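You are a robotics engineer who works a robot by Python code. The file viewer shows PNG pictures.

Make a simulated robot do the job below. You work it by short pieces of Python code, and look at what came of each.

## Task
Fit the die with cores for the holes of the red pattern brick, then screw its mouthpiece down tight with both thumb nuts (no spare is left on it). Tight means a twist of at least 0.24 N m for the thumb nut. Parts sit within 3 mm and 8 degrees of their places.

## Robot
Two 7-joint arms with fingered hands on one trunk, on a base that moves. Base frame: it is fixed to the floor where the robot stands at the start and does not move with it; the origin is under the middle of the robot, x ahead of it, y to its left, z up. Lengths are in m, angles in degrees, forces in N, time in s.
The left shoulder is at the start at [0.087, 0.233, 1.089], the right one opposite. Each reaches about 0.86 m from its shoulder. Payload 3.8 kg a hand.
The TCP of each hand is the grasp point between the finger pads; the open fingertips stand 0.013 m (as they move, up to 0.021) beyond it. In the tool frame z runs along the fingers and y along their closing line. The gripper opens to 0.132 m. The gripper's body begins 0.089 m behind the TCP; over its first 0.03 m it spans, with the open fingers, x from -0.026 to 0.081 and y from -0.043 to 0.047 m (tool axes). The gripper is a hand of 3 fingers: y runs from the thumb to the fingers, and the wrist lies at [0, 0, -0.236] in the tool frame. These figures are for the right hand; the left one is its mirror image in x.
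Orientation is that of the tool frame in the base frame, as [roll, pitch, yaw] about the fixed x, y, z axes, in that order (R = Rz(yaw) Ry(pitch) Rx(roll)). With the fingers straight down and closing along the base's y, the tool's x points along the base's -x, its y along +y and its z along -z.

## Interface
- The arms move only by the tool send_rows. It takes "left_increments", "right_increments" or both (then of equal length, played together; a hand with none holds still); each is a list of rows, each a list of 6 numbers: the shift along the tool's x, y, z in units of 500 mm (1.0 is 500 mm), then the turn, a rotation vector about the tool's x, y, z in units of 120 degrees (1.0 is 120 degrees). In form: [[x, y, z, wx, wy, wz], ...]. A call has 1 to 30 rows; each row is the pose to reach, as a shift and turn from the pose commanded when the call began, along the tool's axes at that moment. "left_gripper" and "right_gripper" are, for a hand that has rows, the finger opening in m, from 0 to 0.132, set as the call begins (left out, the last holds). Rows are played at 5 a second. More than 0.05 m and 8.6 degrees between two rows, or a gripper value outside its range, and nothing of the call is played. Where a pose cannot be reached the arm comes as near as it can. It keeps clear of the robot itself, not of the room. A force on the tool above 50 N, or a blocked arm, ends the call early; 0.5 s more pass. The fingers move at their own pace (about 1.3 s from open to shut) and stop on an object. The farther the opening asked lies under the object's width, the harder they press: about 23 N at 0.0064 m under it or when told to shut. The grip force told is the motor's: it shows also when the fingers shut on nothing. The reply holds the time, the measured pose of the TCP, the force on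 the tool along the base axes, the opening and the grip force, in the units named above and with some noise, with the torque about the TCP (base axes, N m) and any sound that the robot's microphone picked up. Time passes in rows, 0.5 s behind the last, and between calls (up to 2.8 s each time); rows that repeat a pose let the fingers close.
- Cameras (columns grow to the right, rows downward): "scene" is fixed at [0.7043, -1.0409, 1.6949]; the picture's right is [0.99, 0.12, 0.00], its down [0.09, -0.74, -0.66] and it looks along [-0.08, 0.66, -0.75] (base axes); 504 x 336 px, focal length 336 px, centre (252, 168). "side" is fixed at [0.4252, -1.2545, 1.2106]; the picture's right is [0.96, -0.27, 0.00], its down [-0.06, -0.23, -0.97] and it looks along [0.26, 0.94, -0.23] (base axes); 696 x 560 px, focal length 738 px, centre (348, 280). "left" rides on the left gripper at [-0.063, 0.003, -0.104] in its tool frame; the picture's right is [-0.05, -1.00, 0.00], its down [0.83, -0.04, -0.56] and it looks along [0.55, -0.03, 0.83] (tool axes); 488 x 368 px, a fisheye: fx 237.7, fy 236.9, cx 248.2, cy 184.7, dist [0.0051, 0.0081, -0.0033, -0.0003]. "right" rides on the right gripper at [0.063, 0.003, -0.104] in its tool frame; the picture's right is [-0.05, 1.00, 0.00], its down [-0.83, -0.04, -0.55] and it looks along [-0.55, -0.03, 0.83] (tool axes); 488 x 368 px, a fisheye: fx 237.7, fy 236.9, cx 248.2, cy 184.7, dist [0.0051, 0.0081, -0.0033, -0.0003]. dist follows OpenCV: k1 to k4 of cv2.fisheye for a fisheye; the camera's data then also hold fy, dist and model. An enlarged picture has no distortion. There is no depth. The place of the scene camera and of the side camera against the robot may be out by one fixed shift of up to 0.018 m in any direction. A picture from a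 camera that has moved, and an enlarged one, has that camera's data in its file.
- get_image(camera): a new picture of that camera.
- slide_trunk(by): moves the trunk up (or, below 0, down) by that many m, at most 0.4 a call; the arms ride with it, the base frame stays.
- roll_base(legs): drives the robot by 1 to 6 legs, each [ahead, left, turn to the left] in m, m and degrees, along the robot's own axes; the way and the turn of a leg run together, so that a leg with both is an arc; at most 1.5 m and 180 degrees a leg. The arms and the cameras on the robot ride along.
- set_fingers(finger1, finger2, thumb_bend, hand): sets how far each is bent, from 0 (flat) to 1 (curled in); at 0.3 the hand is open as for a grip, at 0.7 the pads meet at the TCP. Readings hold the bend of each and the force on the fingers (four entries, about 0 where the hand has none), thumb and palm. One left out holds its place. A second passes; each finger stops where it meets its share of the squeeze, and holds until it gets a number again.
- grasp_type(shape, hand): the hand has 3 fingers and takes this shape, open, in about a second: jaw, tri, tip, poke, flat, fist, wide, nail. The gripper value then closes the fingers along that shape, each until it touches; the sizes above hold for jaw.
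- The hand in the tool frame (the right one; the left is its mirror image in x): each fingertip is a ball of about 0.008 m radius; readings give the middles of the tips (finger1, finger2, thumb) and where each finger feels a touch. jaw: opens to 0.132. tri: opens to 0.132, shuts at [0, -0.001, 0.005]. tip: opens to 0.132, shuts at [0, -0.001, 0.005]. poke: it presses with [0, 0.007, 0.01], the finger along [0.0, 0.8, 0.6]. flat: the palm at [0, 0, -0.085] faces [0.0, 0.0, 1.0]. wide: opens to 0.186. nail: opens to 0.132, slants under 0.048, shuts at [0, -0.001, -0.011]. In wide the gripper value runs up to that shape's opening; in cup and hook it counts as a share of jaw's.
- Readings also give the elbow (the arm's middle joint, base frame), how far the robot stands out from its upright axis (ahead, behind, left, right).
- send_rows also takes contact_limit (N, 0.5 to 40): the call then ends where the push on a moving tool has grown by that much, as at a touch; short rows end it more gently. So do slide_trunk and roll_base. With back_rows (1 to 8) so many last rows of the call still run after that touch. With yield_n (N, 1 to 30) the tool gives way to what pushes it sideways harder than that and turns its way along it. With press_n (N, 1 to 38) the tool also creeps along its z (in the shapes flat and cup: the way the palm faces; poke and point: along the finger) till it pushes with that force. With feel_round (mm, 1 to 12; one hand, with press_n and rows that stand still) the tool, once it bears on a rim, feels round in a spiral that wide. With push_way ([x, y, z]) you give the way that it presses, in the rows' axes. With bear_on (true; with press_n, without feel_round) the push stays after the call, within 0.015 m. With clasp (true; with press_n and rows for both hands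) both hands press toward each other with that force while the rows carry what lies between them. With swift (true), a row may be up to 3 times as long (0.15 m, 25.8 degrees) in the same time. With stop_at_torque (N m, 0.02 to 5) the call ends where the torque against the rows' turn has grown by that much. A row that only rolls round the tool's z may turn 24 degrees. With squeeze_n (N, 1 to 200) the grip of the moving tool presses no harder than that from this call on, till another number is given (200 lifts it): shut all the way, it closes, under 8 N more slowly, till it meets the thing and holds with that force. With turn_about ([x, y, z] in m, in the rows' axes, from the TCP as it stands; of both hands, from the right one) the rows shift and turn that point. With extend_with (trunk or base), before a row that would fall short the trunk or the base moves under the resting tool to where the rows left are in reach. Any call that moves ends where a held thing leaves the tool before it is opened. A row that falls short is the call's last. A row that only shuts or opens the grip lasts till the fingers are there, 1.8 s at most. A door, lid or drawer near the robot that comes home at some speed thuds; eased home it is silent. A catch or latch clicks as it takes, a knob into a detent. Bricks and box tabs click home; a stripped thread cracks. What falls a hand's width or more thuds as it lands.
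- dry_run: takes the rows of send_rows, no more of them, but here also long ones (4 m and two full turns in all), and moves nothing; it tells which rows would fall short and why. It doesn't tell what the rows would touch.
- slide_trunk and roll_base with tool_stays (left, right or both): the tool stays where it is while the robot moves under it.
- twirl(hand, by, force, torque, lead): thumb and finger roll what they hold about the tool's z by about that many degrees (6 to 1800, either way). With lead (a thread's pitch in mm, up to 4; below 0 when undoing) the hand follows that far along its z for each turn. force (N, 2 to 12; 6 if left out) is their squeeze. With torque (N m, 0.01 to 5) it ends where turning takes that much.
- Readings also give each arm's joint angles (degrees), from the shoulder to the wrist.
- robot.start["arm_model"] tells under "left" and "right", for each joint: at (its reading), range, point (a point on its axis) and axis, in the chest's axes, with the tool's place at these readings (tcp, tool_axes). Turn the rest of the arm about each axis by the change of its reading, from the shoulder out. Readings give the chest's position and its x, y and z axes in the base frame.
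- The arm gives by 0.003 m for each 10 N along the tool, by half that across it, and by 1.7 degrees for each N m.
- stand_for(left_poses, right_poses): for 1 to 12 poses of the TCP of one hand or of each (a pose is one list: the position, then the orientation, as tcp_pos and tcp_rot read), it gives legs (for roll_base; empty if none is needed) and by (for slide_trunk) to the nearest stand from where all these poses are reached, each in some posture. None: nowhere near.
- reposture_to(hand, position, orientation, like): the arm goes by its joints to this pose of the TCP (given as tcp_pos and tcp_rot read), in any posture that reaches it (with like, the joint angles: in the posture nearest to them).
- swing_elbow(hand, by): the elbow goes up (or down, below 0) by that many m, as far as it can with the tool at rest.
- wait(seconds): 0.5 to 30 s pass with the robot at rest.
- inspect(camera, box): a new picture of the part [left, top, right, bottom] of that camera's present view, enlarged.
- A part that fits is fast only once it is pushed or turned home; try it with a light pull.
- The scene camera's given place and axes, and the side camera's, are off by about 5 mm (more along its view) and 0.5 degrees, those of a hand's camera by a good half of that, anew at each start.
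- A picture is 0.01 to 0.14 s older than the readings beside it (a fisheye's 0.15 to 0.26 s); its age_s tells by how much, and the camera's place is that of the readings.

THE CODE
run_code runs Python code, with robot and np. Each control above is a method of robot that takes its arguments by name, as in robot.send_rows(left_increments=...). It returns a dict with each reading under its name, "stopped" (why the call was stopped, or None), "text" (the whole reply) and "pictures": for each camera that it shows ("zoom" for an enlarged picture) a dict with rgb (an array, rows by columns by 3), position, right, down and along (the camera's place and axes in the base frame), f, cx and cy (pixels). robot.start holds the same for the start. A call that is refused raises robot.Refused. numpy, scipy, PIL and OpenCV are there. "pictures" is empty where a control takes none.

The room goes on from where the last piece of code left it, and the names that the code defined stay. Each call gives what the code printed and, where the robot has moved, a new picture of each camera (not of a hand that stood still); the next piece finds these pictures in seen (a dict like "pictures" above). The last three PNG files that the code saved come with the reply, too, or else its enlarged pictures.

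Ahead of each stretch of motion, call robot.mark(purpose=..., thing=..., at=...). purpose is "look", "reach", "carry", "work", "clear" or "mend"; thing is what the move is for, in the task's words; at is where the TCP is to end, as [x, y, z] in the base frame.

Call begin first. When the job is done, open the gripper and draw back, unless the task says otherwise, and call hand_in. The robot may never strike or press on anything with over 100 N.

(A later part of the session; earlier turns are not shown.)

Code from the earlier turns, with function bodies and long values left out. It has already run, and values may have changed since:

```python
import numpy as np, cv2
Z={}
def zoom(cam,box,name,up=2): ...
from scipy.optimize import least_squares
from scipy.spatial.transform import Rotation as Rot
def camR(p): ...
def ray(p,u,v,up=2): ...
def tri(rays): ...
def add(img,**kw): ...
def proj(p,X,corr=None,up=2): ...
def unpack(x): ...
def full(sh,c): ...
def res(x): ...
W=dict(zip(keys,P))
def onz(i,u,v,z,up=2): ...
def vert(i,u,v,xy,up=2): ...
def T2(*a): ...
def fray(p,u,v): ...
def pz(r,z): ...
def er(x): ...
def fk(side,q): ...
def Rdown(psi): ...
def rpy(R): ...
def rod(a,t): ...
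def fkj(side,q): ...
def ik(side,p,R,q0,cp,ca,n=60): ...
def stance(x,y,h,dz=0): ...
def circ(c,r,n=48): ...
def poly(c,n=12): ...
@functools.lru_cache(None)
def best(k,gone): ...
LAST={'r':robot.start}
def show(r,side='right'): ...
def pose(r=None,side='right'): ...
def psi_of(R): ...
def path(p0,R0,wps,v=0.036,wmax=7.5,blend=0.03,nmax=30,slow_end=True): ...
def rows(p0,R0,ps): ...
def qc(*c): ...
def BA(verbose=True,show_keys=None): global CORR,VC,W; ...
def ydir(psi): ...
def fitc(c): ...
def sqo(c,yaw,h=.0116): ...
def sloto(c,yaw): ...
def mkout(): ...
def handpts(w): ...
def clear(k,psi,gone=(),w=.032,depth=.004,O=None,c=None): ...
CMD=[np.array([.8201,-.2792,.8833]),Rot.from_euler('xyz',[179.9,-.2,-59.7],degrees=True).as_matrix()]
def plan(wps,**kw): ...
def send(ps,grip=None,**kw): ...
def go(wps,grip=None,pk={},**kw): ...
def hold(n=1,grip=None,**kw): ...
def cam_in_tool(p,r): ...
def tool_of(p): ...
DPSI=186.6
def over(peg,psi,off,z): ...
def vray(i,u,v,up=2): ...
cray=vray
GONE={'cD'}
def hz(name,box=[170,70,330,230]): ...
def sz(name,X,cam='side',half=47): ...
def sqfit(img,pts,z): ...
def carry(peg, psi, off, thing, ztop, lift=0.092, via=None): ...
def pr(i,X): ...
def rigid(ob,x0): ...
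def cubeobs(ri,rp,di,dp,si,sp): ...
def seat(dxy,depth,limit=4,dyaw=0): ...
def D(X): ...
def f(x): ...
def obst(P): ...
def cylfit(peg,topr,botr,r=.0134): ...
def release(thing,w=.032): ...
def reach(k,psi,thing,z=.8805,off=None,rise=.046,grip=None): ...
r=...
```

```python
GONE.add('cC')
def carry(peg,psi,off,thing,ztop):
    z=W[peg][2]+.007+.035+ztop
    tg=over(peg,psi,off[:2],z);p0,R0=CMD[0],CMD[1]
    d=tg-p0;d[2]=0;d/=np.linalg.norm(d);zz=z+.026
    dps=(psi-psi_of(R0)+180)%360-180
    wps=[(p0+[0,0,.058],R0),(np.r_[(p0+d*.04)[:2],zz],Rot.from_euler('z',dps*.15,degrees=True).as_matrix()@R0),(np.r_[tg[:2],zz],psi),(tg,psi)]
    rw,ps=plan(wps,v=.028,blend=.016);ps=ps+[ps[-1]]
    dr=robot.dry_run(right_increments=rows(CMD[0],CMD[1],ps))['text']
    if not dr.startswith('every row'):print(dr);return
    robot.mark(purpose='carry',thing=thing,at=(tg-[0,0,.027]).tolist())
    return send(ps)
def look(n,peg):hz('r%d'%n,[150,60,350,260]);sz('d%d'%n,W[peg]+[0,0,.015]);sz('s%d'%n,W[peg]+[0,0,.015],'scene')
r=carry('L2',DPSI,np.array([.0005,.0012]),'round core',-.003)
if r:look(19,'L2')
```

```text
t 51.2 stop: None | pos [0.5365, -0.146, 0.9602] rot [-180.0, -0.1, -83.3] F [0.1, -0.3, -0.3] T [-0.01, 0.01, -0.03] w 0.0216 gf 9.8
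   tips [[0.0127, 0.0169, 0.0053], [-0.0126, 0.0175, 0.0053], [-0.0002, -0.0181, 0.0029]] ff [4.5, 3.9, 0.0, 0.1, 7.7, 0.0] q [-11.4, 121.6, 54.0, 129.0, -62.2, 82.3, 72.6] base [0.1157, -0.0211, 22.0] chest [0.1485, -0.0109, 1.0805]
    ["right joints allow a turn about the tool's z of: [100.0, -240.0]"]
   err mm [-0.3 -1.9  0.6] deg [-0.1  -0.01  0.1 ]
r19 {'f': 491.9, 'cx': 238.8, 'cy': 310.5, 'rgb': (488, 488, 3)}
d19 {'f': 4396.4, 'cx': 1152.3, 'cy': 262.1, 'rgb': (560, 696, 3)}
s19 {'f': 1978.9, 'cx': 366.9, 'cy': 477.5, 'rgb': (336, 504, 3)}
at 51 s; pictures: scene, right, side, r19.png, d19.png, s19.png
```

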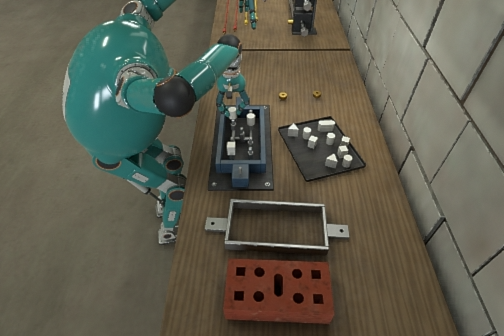

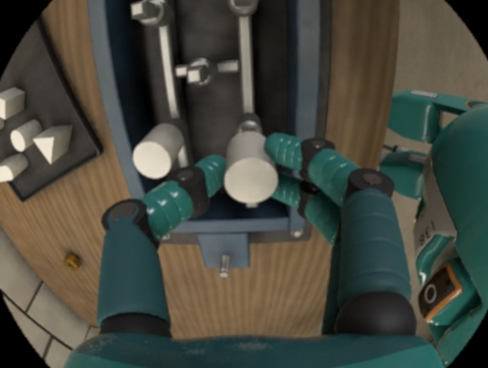

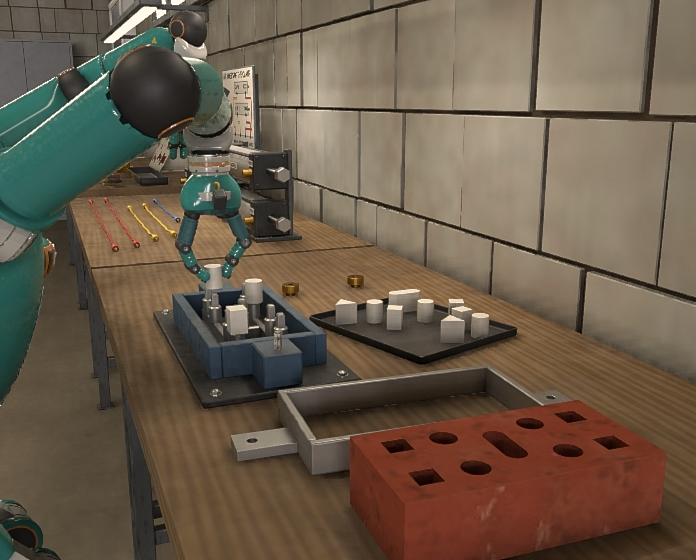

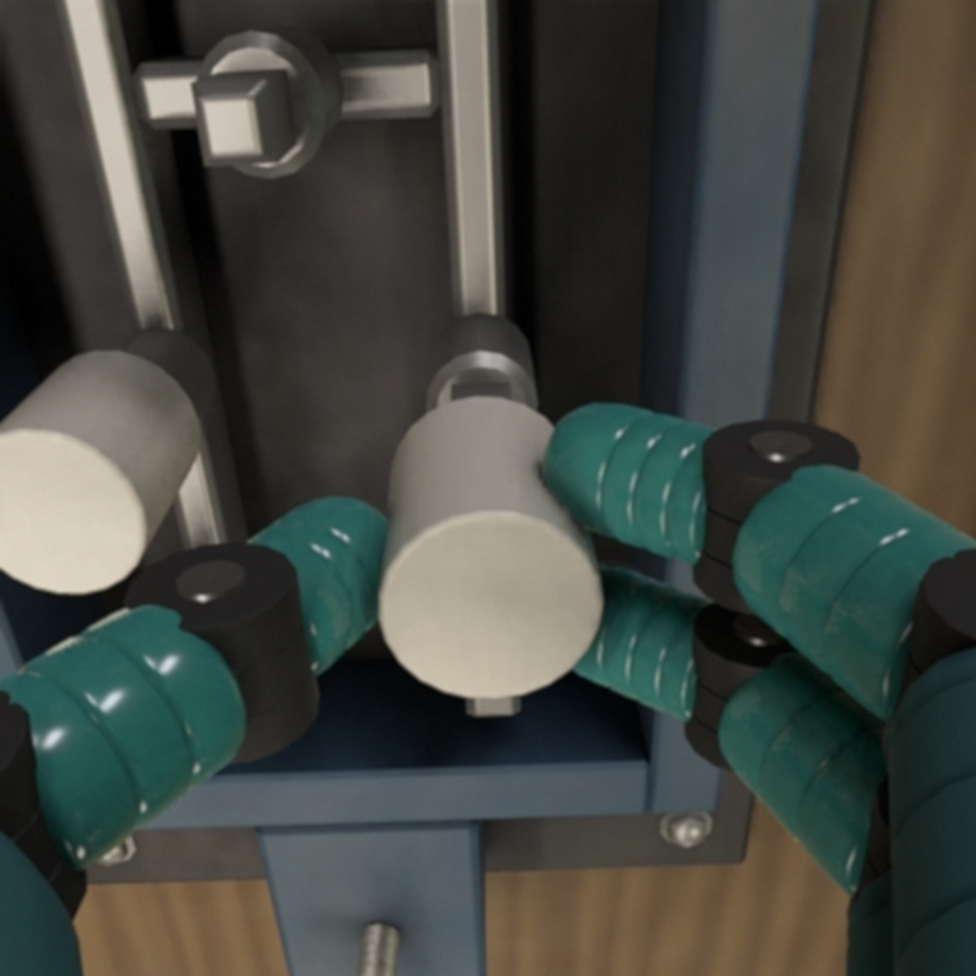

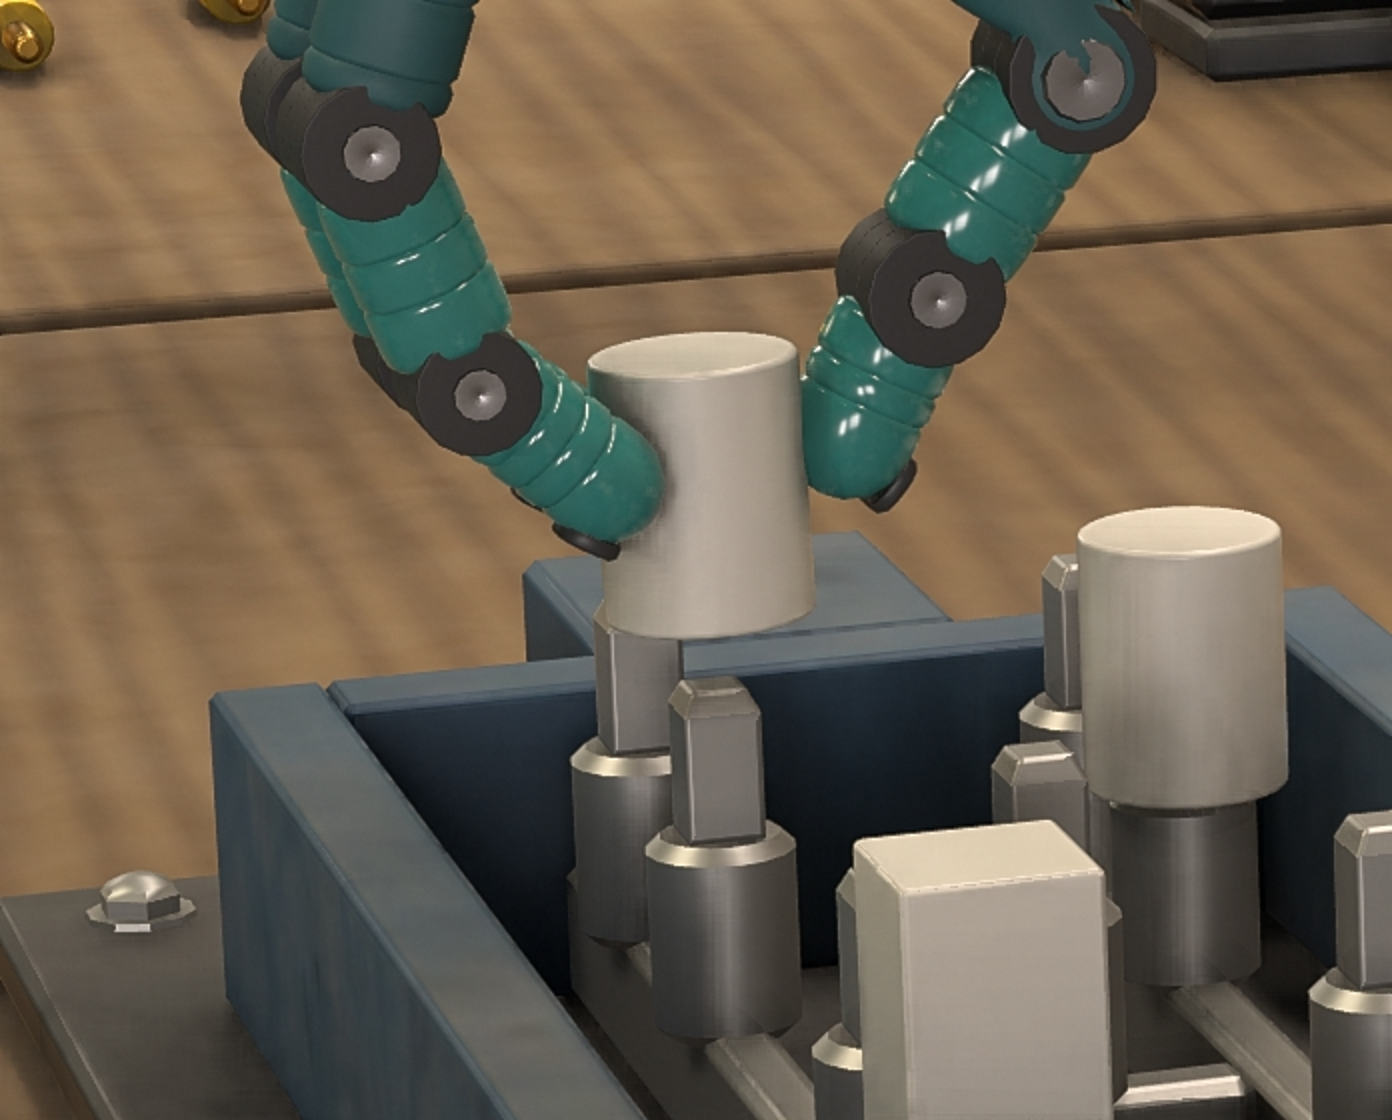

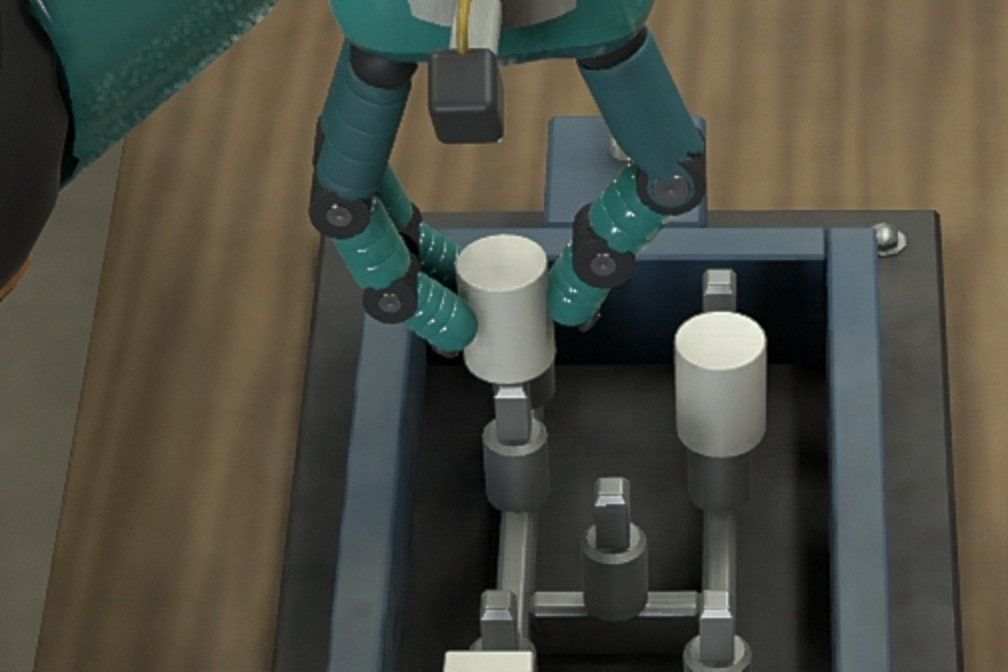

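```python
d=cylfit('L2',{'d19':[(588,364),(798,349),(700,333),(690,378)],'s19':[(456,264),(547,263),(502,234),(502,293)]},{'d19':[(605,618),(815,603),(700,638)],'s19':[(464,352),(555,352),(510,382)]})
if np.abs(d[:2]).max()<.004:
    r=seat(-d[:2],d[2]+.020)
    sz('d20',W['L2']+[0,0,.005])
```

```text
foot-peg mm [0.  0.7 8.9] tilt [-1.1 -0.9] res 0.64
t 53.7 stop: stopped in row 9 (right hand): the force on the tool changed by as much as was asked; the commanded pose now lies on the row's line, as far along as the tool got | pos [0.5378, -0.146, 0.9306] rot [-180.0, -0.1, -83.3] F [1.3, 2.3, -0.8] T [0.04, -0.02, -0.03] w 0.021 gf 10.8
   tips [[0.0118, 0.0148, 0.004], [-0.0118, 0.0171, 0.004], [-0.0008, -0.018, 0.0039]] ff [4.0, 5.3, 0.0, 0.0, 9.1, 0.0] q [-15.4, 121.8, 52.9, 131.1, -66.2, 78.0, 73.7] base [0.1156, -0.0211, 22.0] chest [0.1496, -0.0094, 1.0806]
    ["right joints allow a turn about the tool's z of: [100.0, -240.0]", "stopped in row 9 (right hand): the force on the tool changed by as much as was asked; the commanded pose now lies on the row's line, as far along as the tool got"]
d20 {'f': 4396.4, 'cx': 1146.3, 'cy': 220.4, 'rgb': (560, 696, 3)}
at 54 s; pictures: scene, right, side, d20.png
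```

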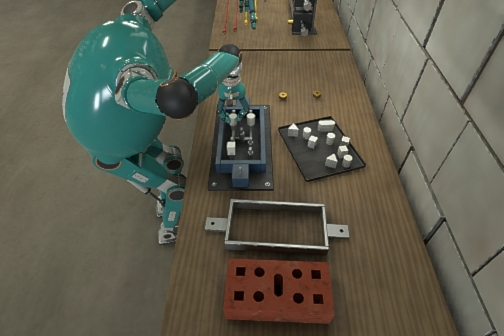

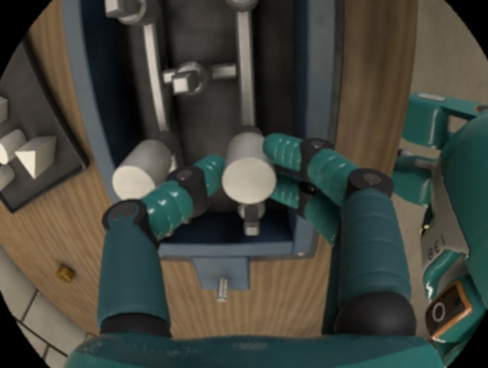

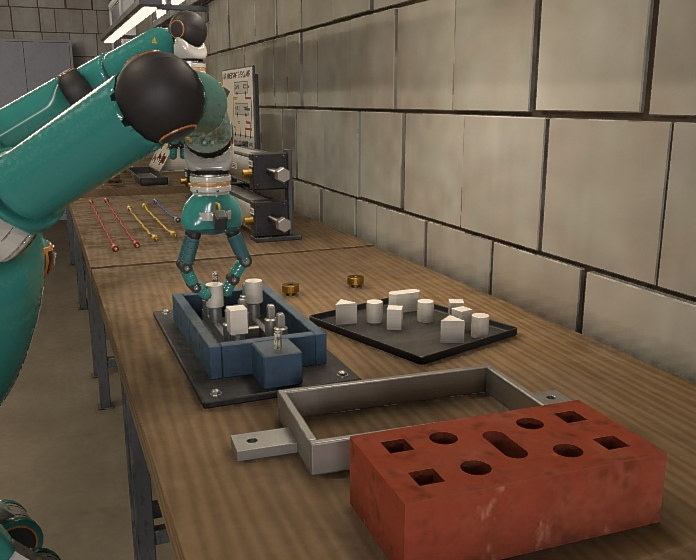

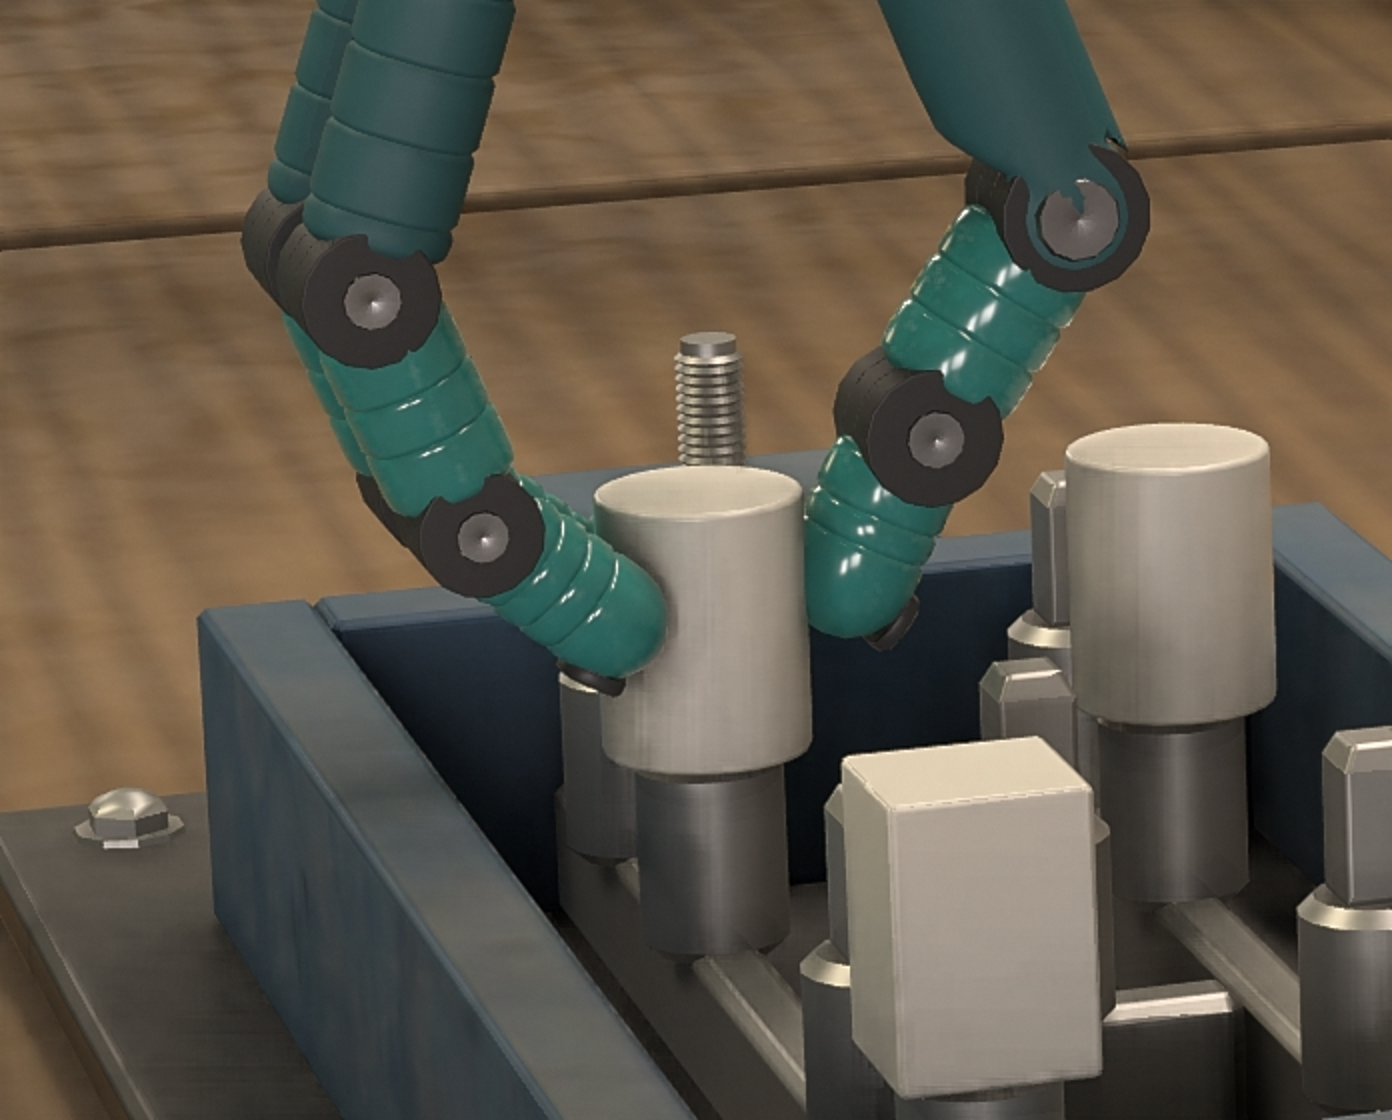

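```python
release('round core',.033)
r=reach('qA',245.4,'square core')
if r and not r['stopped']:
    r=hold(2,grip=.020)
    hz('r21')
```

```text
t 54.9 stop: None | pos [0.5366, -0.1469, 0.9305] rot [179.9, -0.1, -83.3] F [0.0, -0.1, 0.1] T [0.03, -0.01, 0.01] w 0.0338 gf 0.2
   tips [[0.0119, 0.0238, 0.0056], [-0.0121, 0.0242, 0.0057], [0.0002, -0.0259, 0.0039]] ff [0.0, 0.0, 0.0, 0.0, 0.0, 0.1] q [-15.3, 121.5, 52.9, 131.3, -66.2, 78.2, 73.7] base [0.1156, -0.0211, 22.0] chest [0.1496, -0.0096, 1.0806]
    ["right joints allow a turn about the tool's z of: [100.0, -240.0]"]
   err mm [-0.2 -2.  -0.1] deg [-0.11  0.09  0.1 ]
right hand would fall short: row 14 (row 14: joint 1, 2 at its end (1 is at the shoulder); short by 0.01 m and 0.0 degrees; another posture of the arm reaches the last pose; with extend_with the robot looks for a place from which the rows are in reach)
right fingertips at the last pose, as now bent (base frame): [[0.822, -0.203, 0.876], [0.8, -0.193, 0.876], [0.831, -0.153, 0.877]]
at 55 s; pictures: scene, right, side
```

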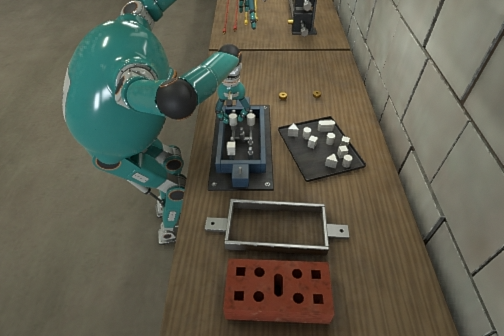

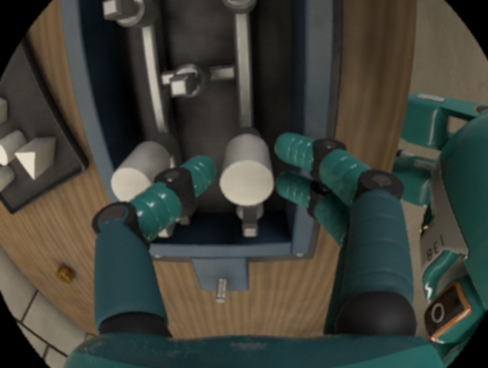

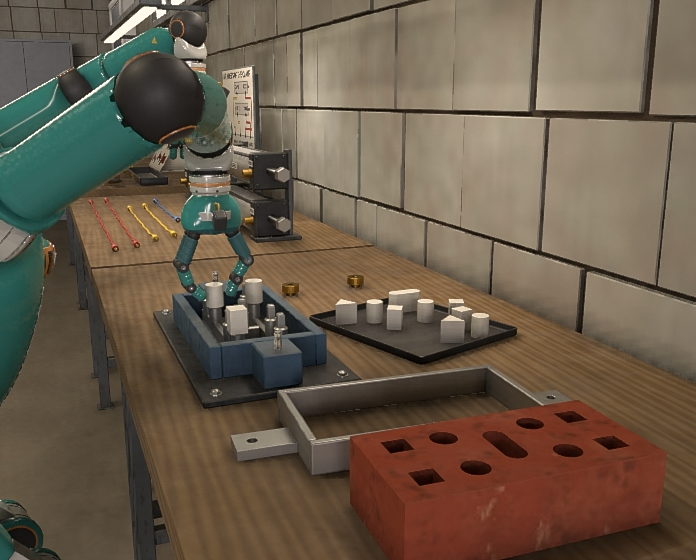

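```python
def chest(r=None):
    r=r or LAST['r'];return np.array(r['chest position']),np.array(r['chest axes']).T
cp,ca=chest();q0=np.array(LAST['r']['right_joint angles'])
P,R_,pts,J=fkj('right',q0);print(cp+ca@P,pose()[0])
qs,e,el=ik('right',CMD[0]+[0,0,.06],CMD[1],q0,cp,ca,9);print(qs,e)
t=over('qA',245.4,[0,-.0005],.8805)
for seed in ([105,80,-70,75,-80,90,-30],[80,100,-50,75,-80,90,-30]):
    qt,e,el=ik('right',t+[0,0,.09],Rdown(245.4),seed,cp,ca,12);print(np.round(qt),e,el)
    for s_ in np.linspace(0,1,9):
        P,R_,pts,J=fkj('right',qs+(qt-qs)*s_);print('   ',np.round(cp+ca@P,3),np.round(np.degrees(np.arccos(-(ca@R_)[2,2]))),np.round(cp+ca@pts[3],2))
for k,psi,z in (('slot',277.4,.88),('cB',215,.88),('cA',260,.88),('L1',186.6,.93),('L3',186.6,.93),('L3',186.6,.99),('C',276.6,.93),('R3',186.6,.93)):
    q,e,el=ik('right',np.r_[W[k][:2],z],Rdown(psi),[105,80,-70,100,-80,90,220-psi],cp,ca,40);print(k,np.round(q),round(e,4),np.round(el,2))
```

```text
[ 0.5364 -0.1467  0.9313] [ 0.5366 -0.1469  0.9305]
[ -9.3899 121.3981  57.6104 126.524  -58.5525  87.258   72.3783] 1.3518923409754142e-16
[114.  76. -74.  65. -82.  99. -27.] 4.218725709847728e-16 [ 0.5718 -0.334   1.1545]
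code50:11: RuntimeWarning: invalid value encountered in arccos
  P,R_,pts,J=fkj('right',qs+(qt-qs)*s_);print('   ',np.round(cp+ca@P,3),np.round(np.degrees(np.arccos(-(ca@R_)[2,2]))),np.round(cp+ca@pts[3],2))
    [ 0.537 -0.145  0.991] nan [ 0.45 -0.43  1.23]
    [ 0.593 -0.177  1.007] 5.0 [ 0.44 -0.46  1.21]
    [ 0.639 -0.21   1.01 ] 10.0 [ 0.44 -0.47  1.18]
    [ 0.678 -0.233  0.998] 13.0 [ 0.45 -0.48  1.15]
    [ 0.712 -0.239  0.977] 16.0 [ 0.47 -0.47  1.12]
    [ 0.741 -0.229  0.955] 16.0 [ 0.5  -0.45  1.11]
    [ 0.768 -0.209  0.941] 14.0 [ 0.53 -0.42  1.11]
    [ 0.794 -0.188  0.944] 8.0 [ 0.56 -0.38  1.12]
    [ 0.82  -0.176  0.971] nan [ 0.57 -0.33  1.15]
[103.  73. -54.  65. -92. 107. -27.] 4.2279545090123653e-16 [ 0.5787 -0.3306  1.1218]
    [ 0.537 -0.145  0.991] nan [ 0.45 -0.43  1.23]
    [ 0.597 -0.179  1.012] 6.0 [ 0.44 -0.46  1.21]
    [ 0.645 -0.216  1.02 ] 10.0 [ 0.44 -0.48  1.18]
    [ 0.685 -0.245  1.012] 13.0 [ 0.45 -0.48  1.14]
    [ 0.719 -0.257  0.992] 14.0 [ 0.47 -0.47  1.11]
    [ 0.749 -0.251  0.97 ] 14.0 [ 0.5  -0.45  1.09]
    [ 0.776 -0.23   0.953] 12.0 [ 0.53 -0.42  1.09]
    [ 0.799 -0.202  0.951] 7.0 [ 0.56 -0.38  1.1 ]
    [ 0.82  -0.176  0.971] nan [ 0.58 -0.33  1.12]
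slot [113.  54. -83.  39. -80.  89. -65.] 0.0 [ 0.6  -0.22  1.12]
cB [111.  59. -83.  37. -80.  89. -10.] 0.0 [ 0.6  -0.25  1.11]
cA [110.  74. -82.  76. -80.  86. -33.] 0.0 [ 0.58 -0.33  1.13]
L1 [114.  89. -71. 137. -73.  88.  89.] 0.0 [ 0.53 -0.4   1.17]
L3 [ 96. 121. -63. 138. -69.  82.  57.] 0.0 [ 0.39 -0.49  1.2 ]
L3 [101. 120. -55. 133. -61.  93.  57.] 0.0 [ 0.39 -0.49  1.2 ]
C [102. 107. -65. 133. -72.  87. -24.] 0.0 [ 0.46 -0.47  1.17]
R3 [ 99. 112. -66. 125. -72.  86.  54.] 0.0 [ 0.44 -0.48  1.18]
at 55 s; pictures: none, as the robot has not moved
```

```python
robot.mark(purpose='reach',thing='square core',at=t.tolist())
CMD[0]=pose()[0]
r=go([(CMD[0]+[0,0,.06],CMD[1])],pk=dict(v=.03,blend=.012))
hv=t+[0,0,.095]
r=show(robot.reposture_to(hand='right',position=hv.tolist(),orientation=rpy(Rdown(245.4)),like=[112,78,-74,65,-82,99,-27]))
CMD[:]=[hv,Rdown(245.4)];print(pose()[0]-hv)
if not r['stopped'] and np.abs(pose()[0]-hv).max()<.004:
    r=send([(t+[0,0,d],Rdown(245.4)) for d in(.08,.055,.03,.012,.003,0)])
    sz('d21',W['qA']+[0,0,.01]);hz('r21')
```

```text
t 56.0 stop: None | pos [0.5373, -0.1468, 0.9922] rot [-180.0, -0.1, -83.3] F [-1.0, -0.1, -0.8] T [0.0, -0.01, -0.01] w 0.0333 gf 0.0
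   tips [[0.0117, 0.0253, 0.0062], [-0.0121, 0.0242, 0.0057], [0.0002, -0.0259, 0.0039]] ff [0.1, 0.1, 0.1, 0.1, 0.0, 0.1] q [-8.3, 121.4, 56.7, 126.2, -58.3, 87.5, 71.7] base [0.1157, -0.0211, 22.0] chest [0.1496, -0.0096, 1.0806]
    ["right joints allow a turn about the tool's z of: [100.0, -240.0]"]
   err mm [0.7 0.1 1.7] deg [-0.1  -0.01  0.1 ]
t 60.7 stop: None | pos [0.821, -0.1762, 0.975] rot [179.9, -0.1, -24.7] F [0.8, 0.0, -0.8] T [-0.02, -0.02, 0.05] w 0.0323 gf 0.0
   tips [[0.0117, 0.0253, 0.0062], [-0.0123, 0.0233, 0.0058], [0.0002, -0.0259, 0.0039]] ff [0.0, 0.0, 0.1, 0.1, 0.0, 0.0] q [111.3, 74.9, -69.1, 64.4, -84.2, 101.4, -27.4] base [0.1157, -0.0211, 22.0] chest [0.1478, -0.0092, 1.0829]
[ 0.0006  0.     -0.0005]
t 62.2 stop: None | pos [0.8208, -0.1763, 0.8805] rot [179.9, -0.1, -24.7] F [0.2, -1.0, -0.6] T [0.01, 0.0, 0.03] w 0.0323 gf 0.1
   tips [[0.0117, 0.0253, 0.0062], [-0.0123, 0.0233, 0.0058], [0.0002, -0.0259, 0.0039]] ff [0.0, 0.0, 0.0, 0.1, 0.0, 0.0] q [103.7, 75.8, -73.3, 69.8, -83.3, 89.5, -25.4] base [0.1156, -0.0211, 22.0] chest [0.1491, -0.0096, 1.0785]
    ["right joints allow a turn about the tool's z of: [200.0, -140.0]"]
   err mm [ 0.4 -0.1  0. ] deg [-0.13 -0.05 -0.1 ]
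d21 {'f': 4396.4, 'cx': 74.0, 'cy': 154.9, 'rgb': (560, 696, 3)}
r21 {'f': 640.9, 'cx': 237.9, 'cy': 355.0, 'rgb': (488, 488, 3)}
at 62 s; pictures: scene, right, side, d21.png, r21.png
```

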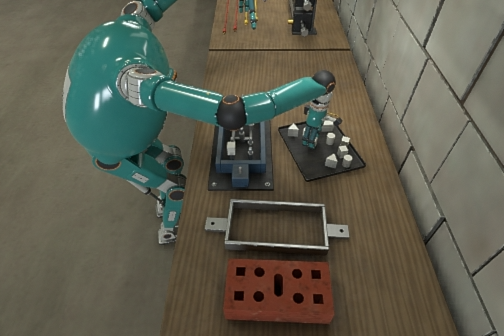

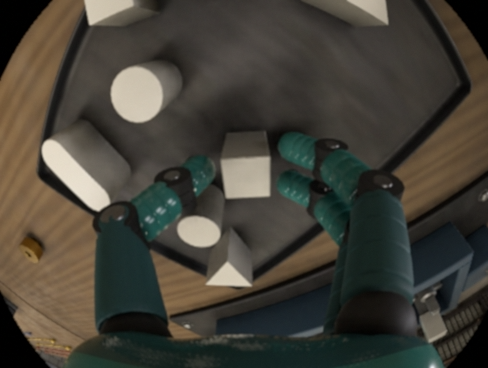

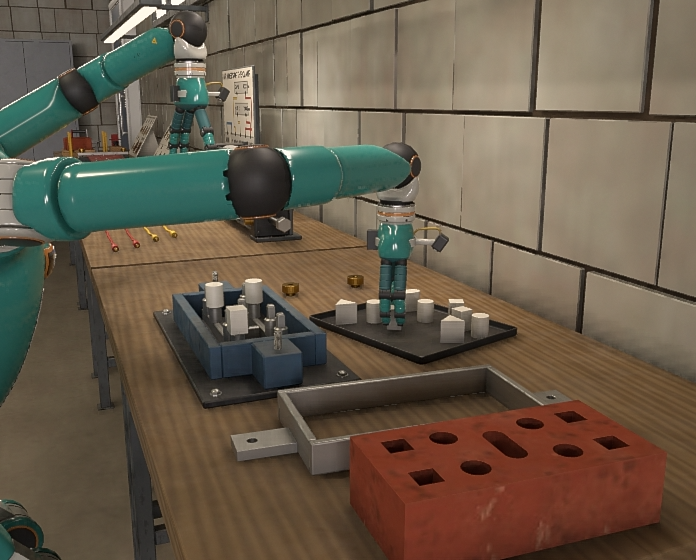

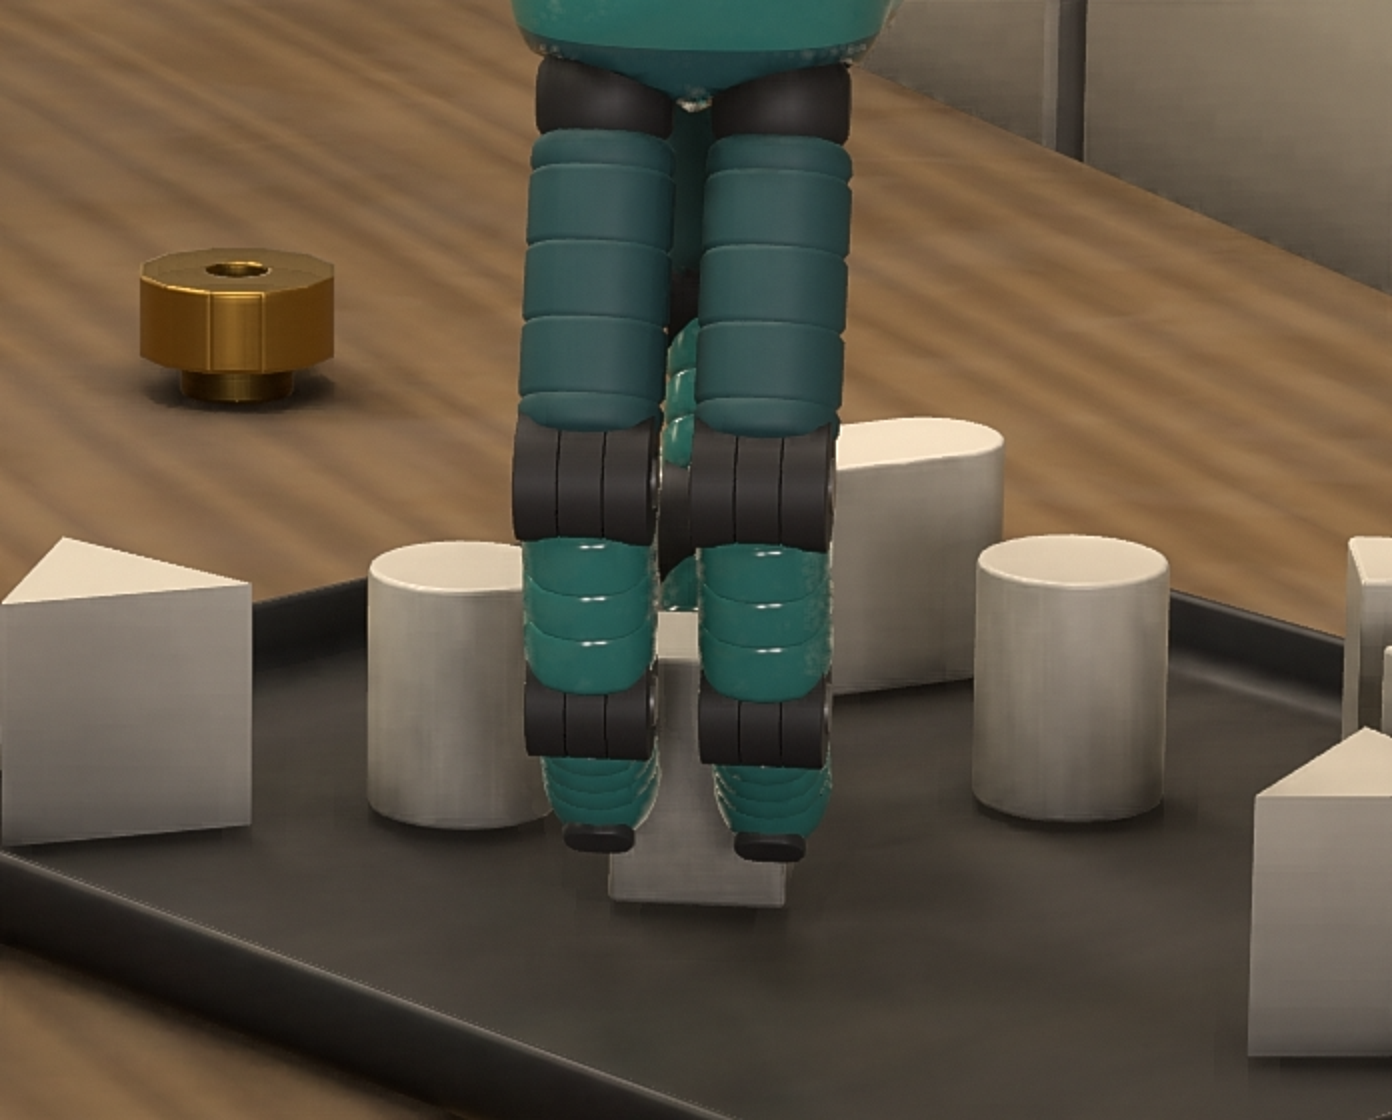

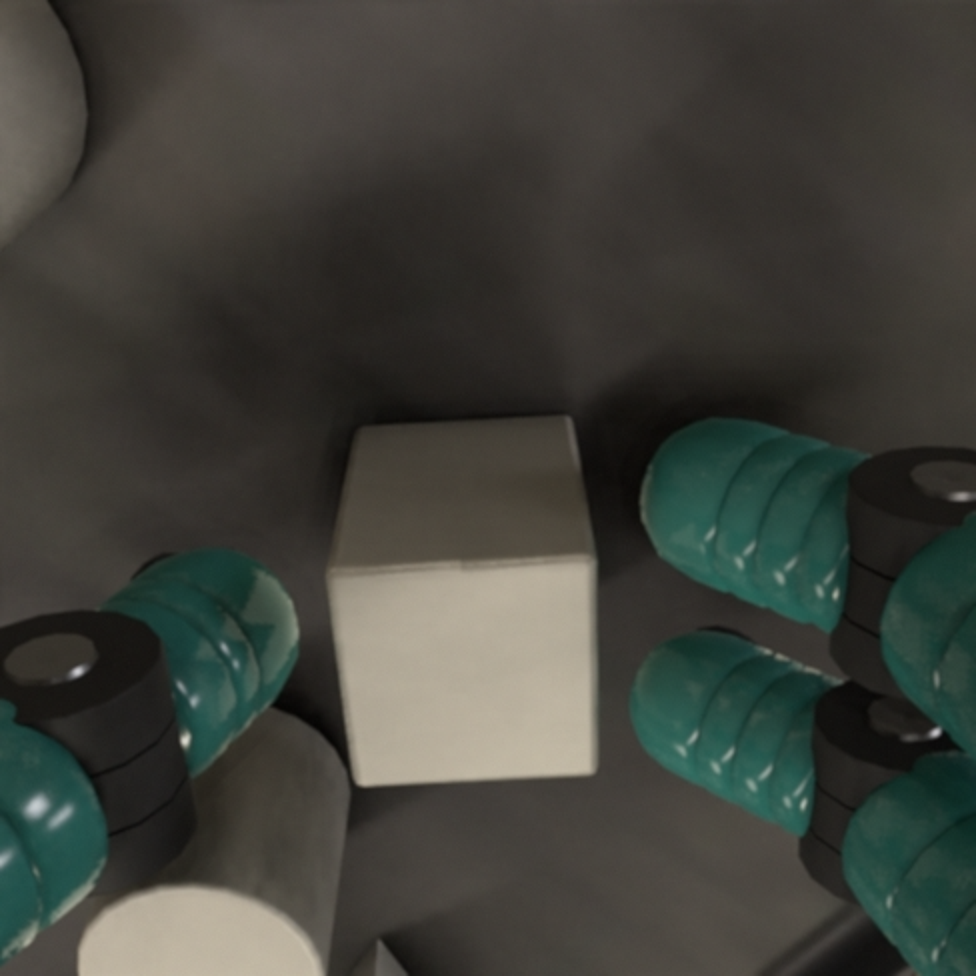

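```python
r=hold(2,grip=.020);hz('r22')
```

```text
t 63.3 stop: None | pos [0.8207, -0.1762, 0.8806] rot [179.9, -0.1, -24.7] F [0.3, 0.1, -0.2] T [0.03, 0.0, 0.02] w 0.0224 gf 9.4
   tips [[0.0119, 0.0181, 0.0053], [-0.0119, 0.0172, 0.0051], [0.0003, -0.0186, 0.0041]] ff [3.7, 3.9, 0.1, 0.1, 7.7, 0.0] q [103.7, 75.8, -73.3, 69.8, -83.3, 89.5, -25.4] base [0.1157, -0.0211, 22.0] chest [0.1491, -0.0096, 1.0785]
    ["right joints allow a turn about the tool's z of: [200.0, -140.0]"]
   err mm [0.3 0.  0.1] deg [-0.13 -0.05 -0.1 ]
r22 {'f': 640.9, 'cx': 237.9, 'cy': 355.0, 'rgb': (488, 488, 3)}
at 63 s; pictures: scene, right, side, r22.png
```

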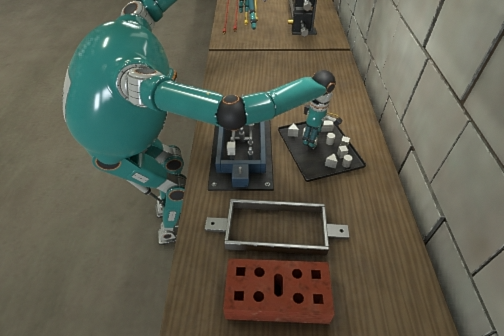

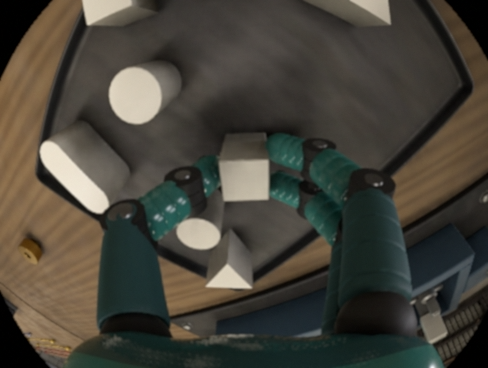

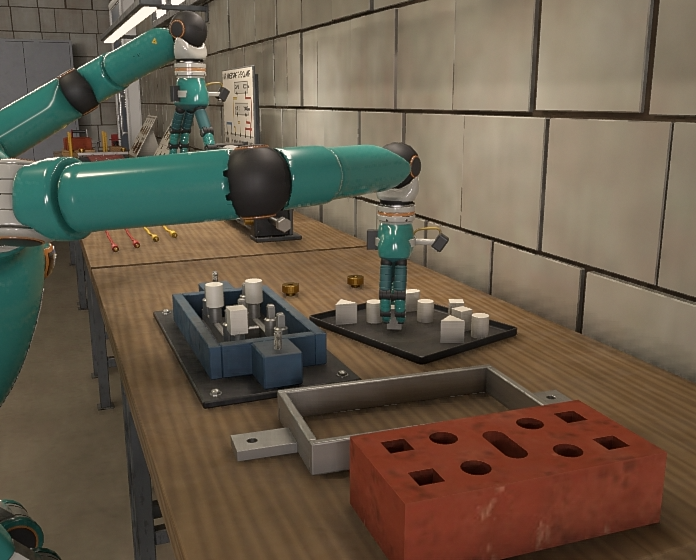

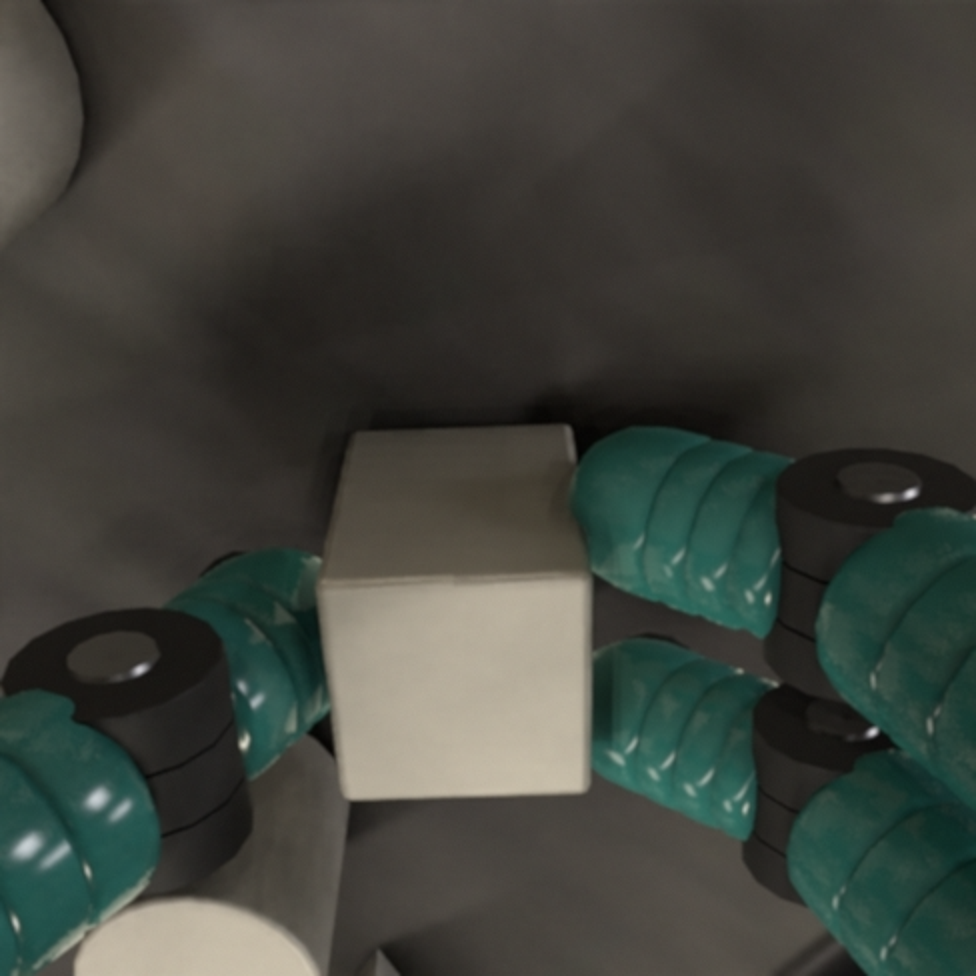

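```python
GONE.add('qA');DPSI=186.5
def inhand_sq(img,pts,z=.8847):
    P,R=tool_of(Z[img]);c,a,L=sqfit(img,pts,z);off=R.T@(c-P);dy=(psi_of(R)-a+45)%90-45
    print('off',off,'dyaw',dy,L);return off,dy
off,dy=inhand_sq('r22',[(317,584),(591,573),(590,793),(344,801)])
r=carry('L1',DPSI+dy,off,'square core',off[2])
if r:look(23,'L1')
```

```text
off [ 0.0001 -0.0016 -0.0036] dyaw 0.4135711438583485 [0.0239 0.024  0.024  0.0238]
t 66.8 stop: None | pos [0.5286, -0.0983, 0.9596] rot [-180.0, -0.1, -83.0] F [0.8, 0.0, -0.6] T [0.01, 0.03, 0.03] w 0.0215 gf 6.3
   tips [[0.0119, 0.0181, 0.0053], [-0.0117, 0.0176, 0.0051], [0.0003, -0.0186, 0.0041]] ff [2.1, 2.3, 0.0, 0.0, 4.2, 0.0] q [116.2, 89.2, -67.9, 134.9, -68.3, 91.3, 88.6] base [0.1157, -0.0211, 22.0] chest [0.1495, -0.0093, 1.0819]
    ["right joints allow a turn about the tool's z of: [80.0, -260.0]"]
   err mm [-0.2 -1.1  0.7] deg [-0.1  -0.01  0.09]
r23 {'f': 491.9, 'cx': 238.8, 'cy': 310.5, 'rgb': (488, 488, 3)}
d23 {'f': 4396.4, 'cx': 1188.0, 'cy': 297.9, 'rgb': (560, 696, 3)}
s23 {'f': 2014.3, 'cx': 366.0, 'cy': 534.0, 'rgb': (336, 504, 3)}
at 67 s; pictures: scene, right, side, r23.png, d23.png, s23.png
```

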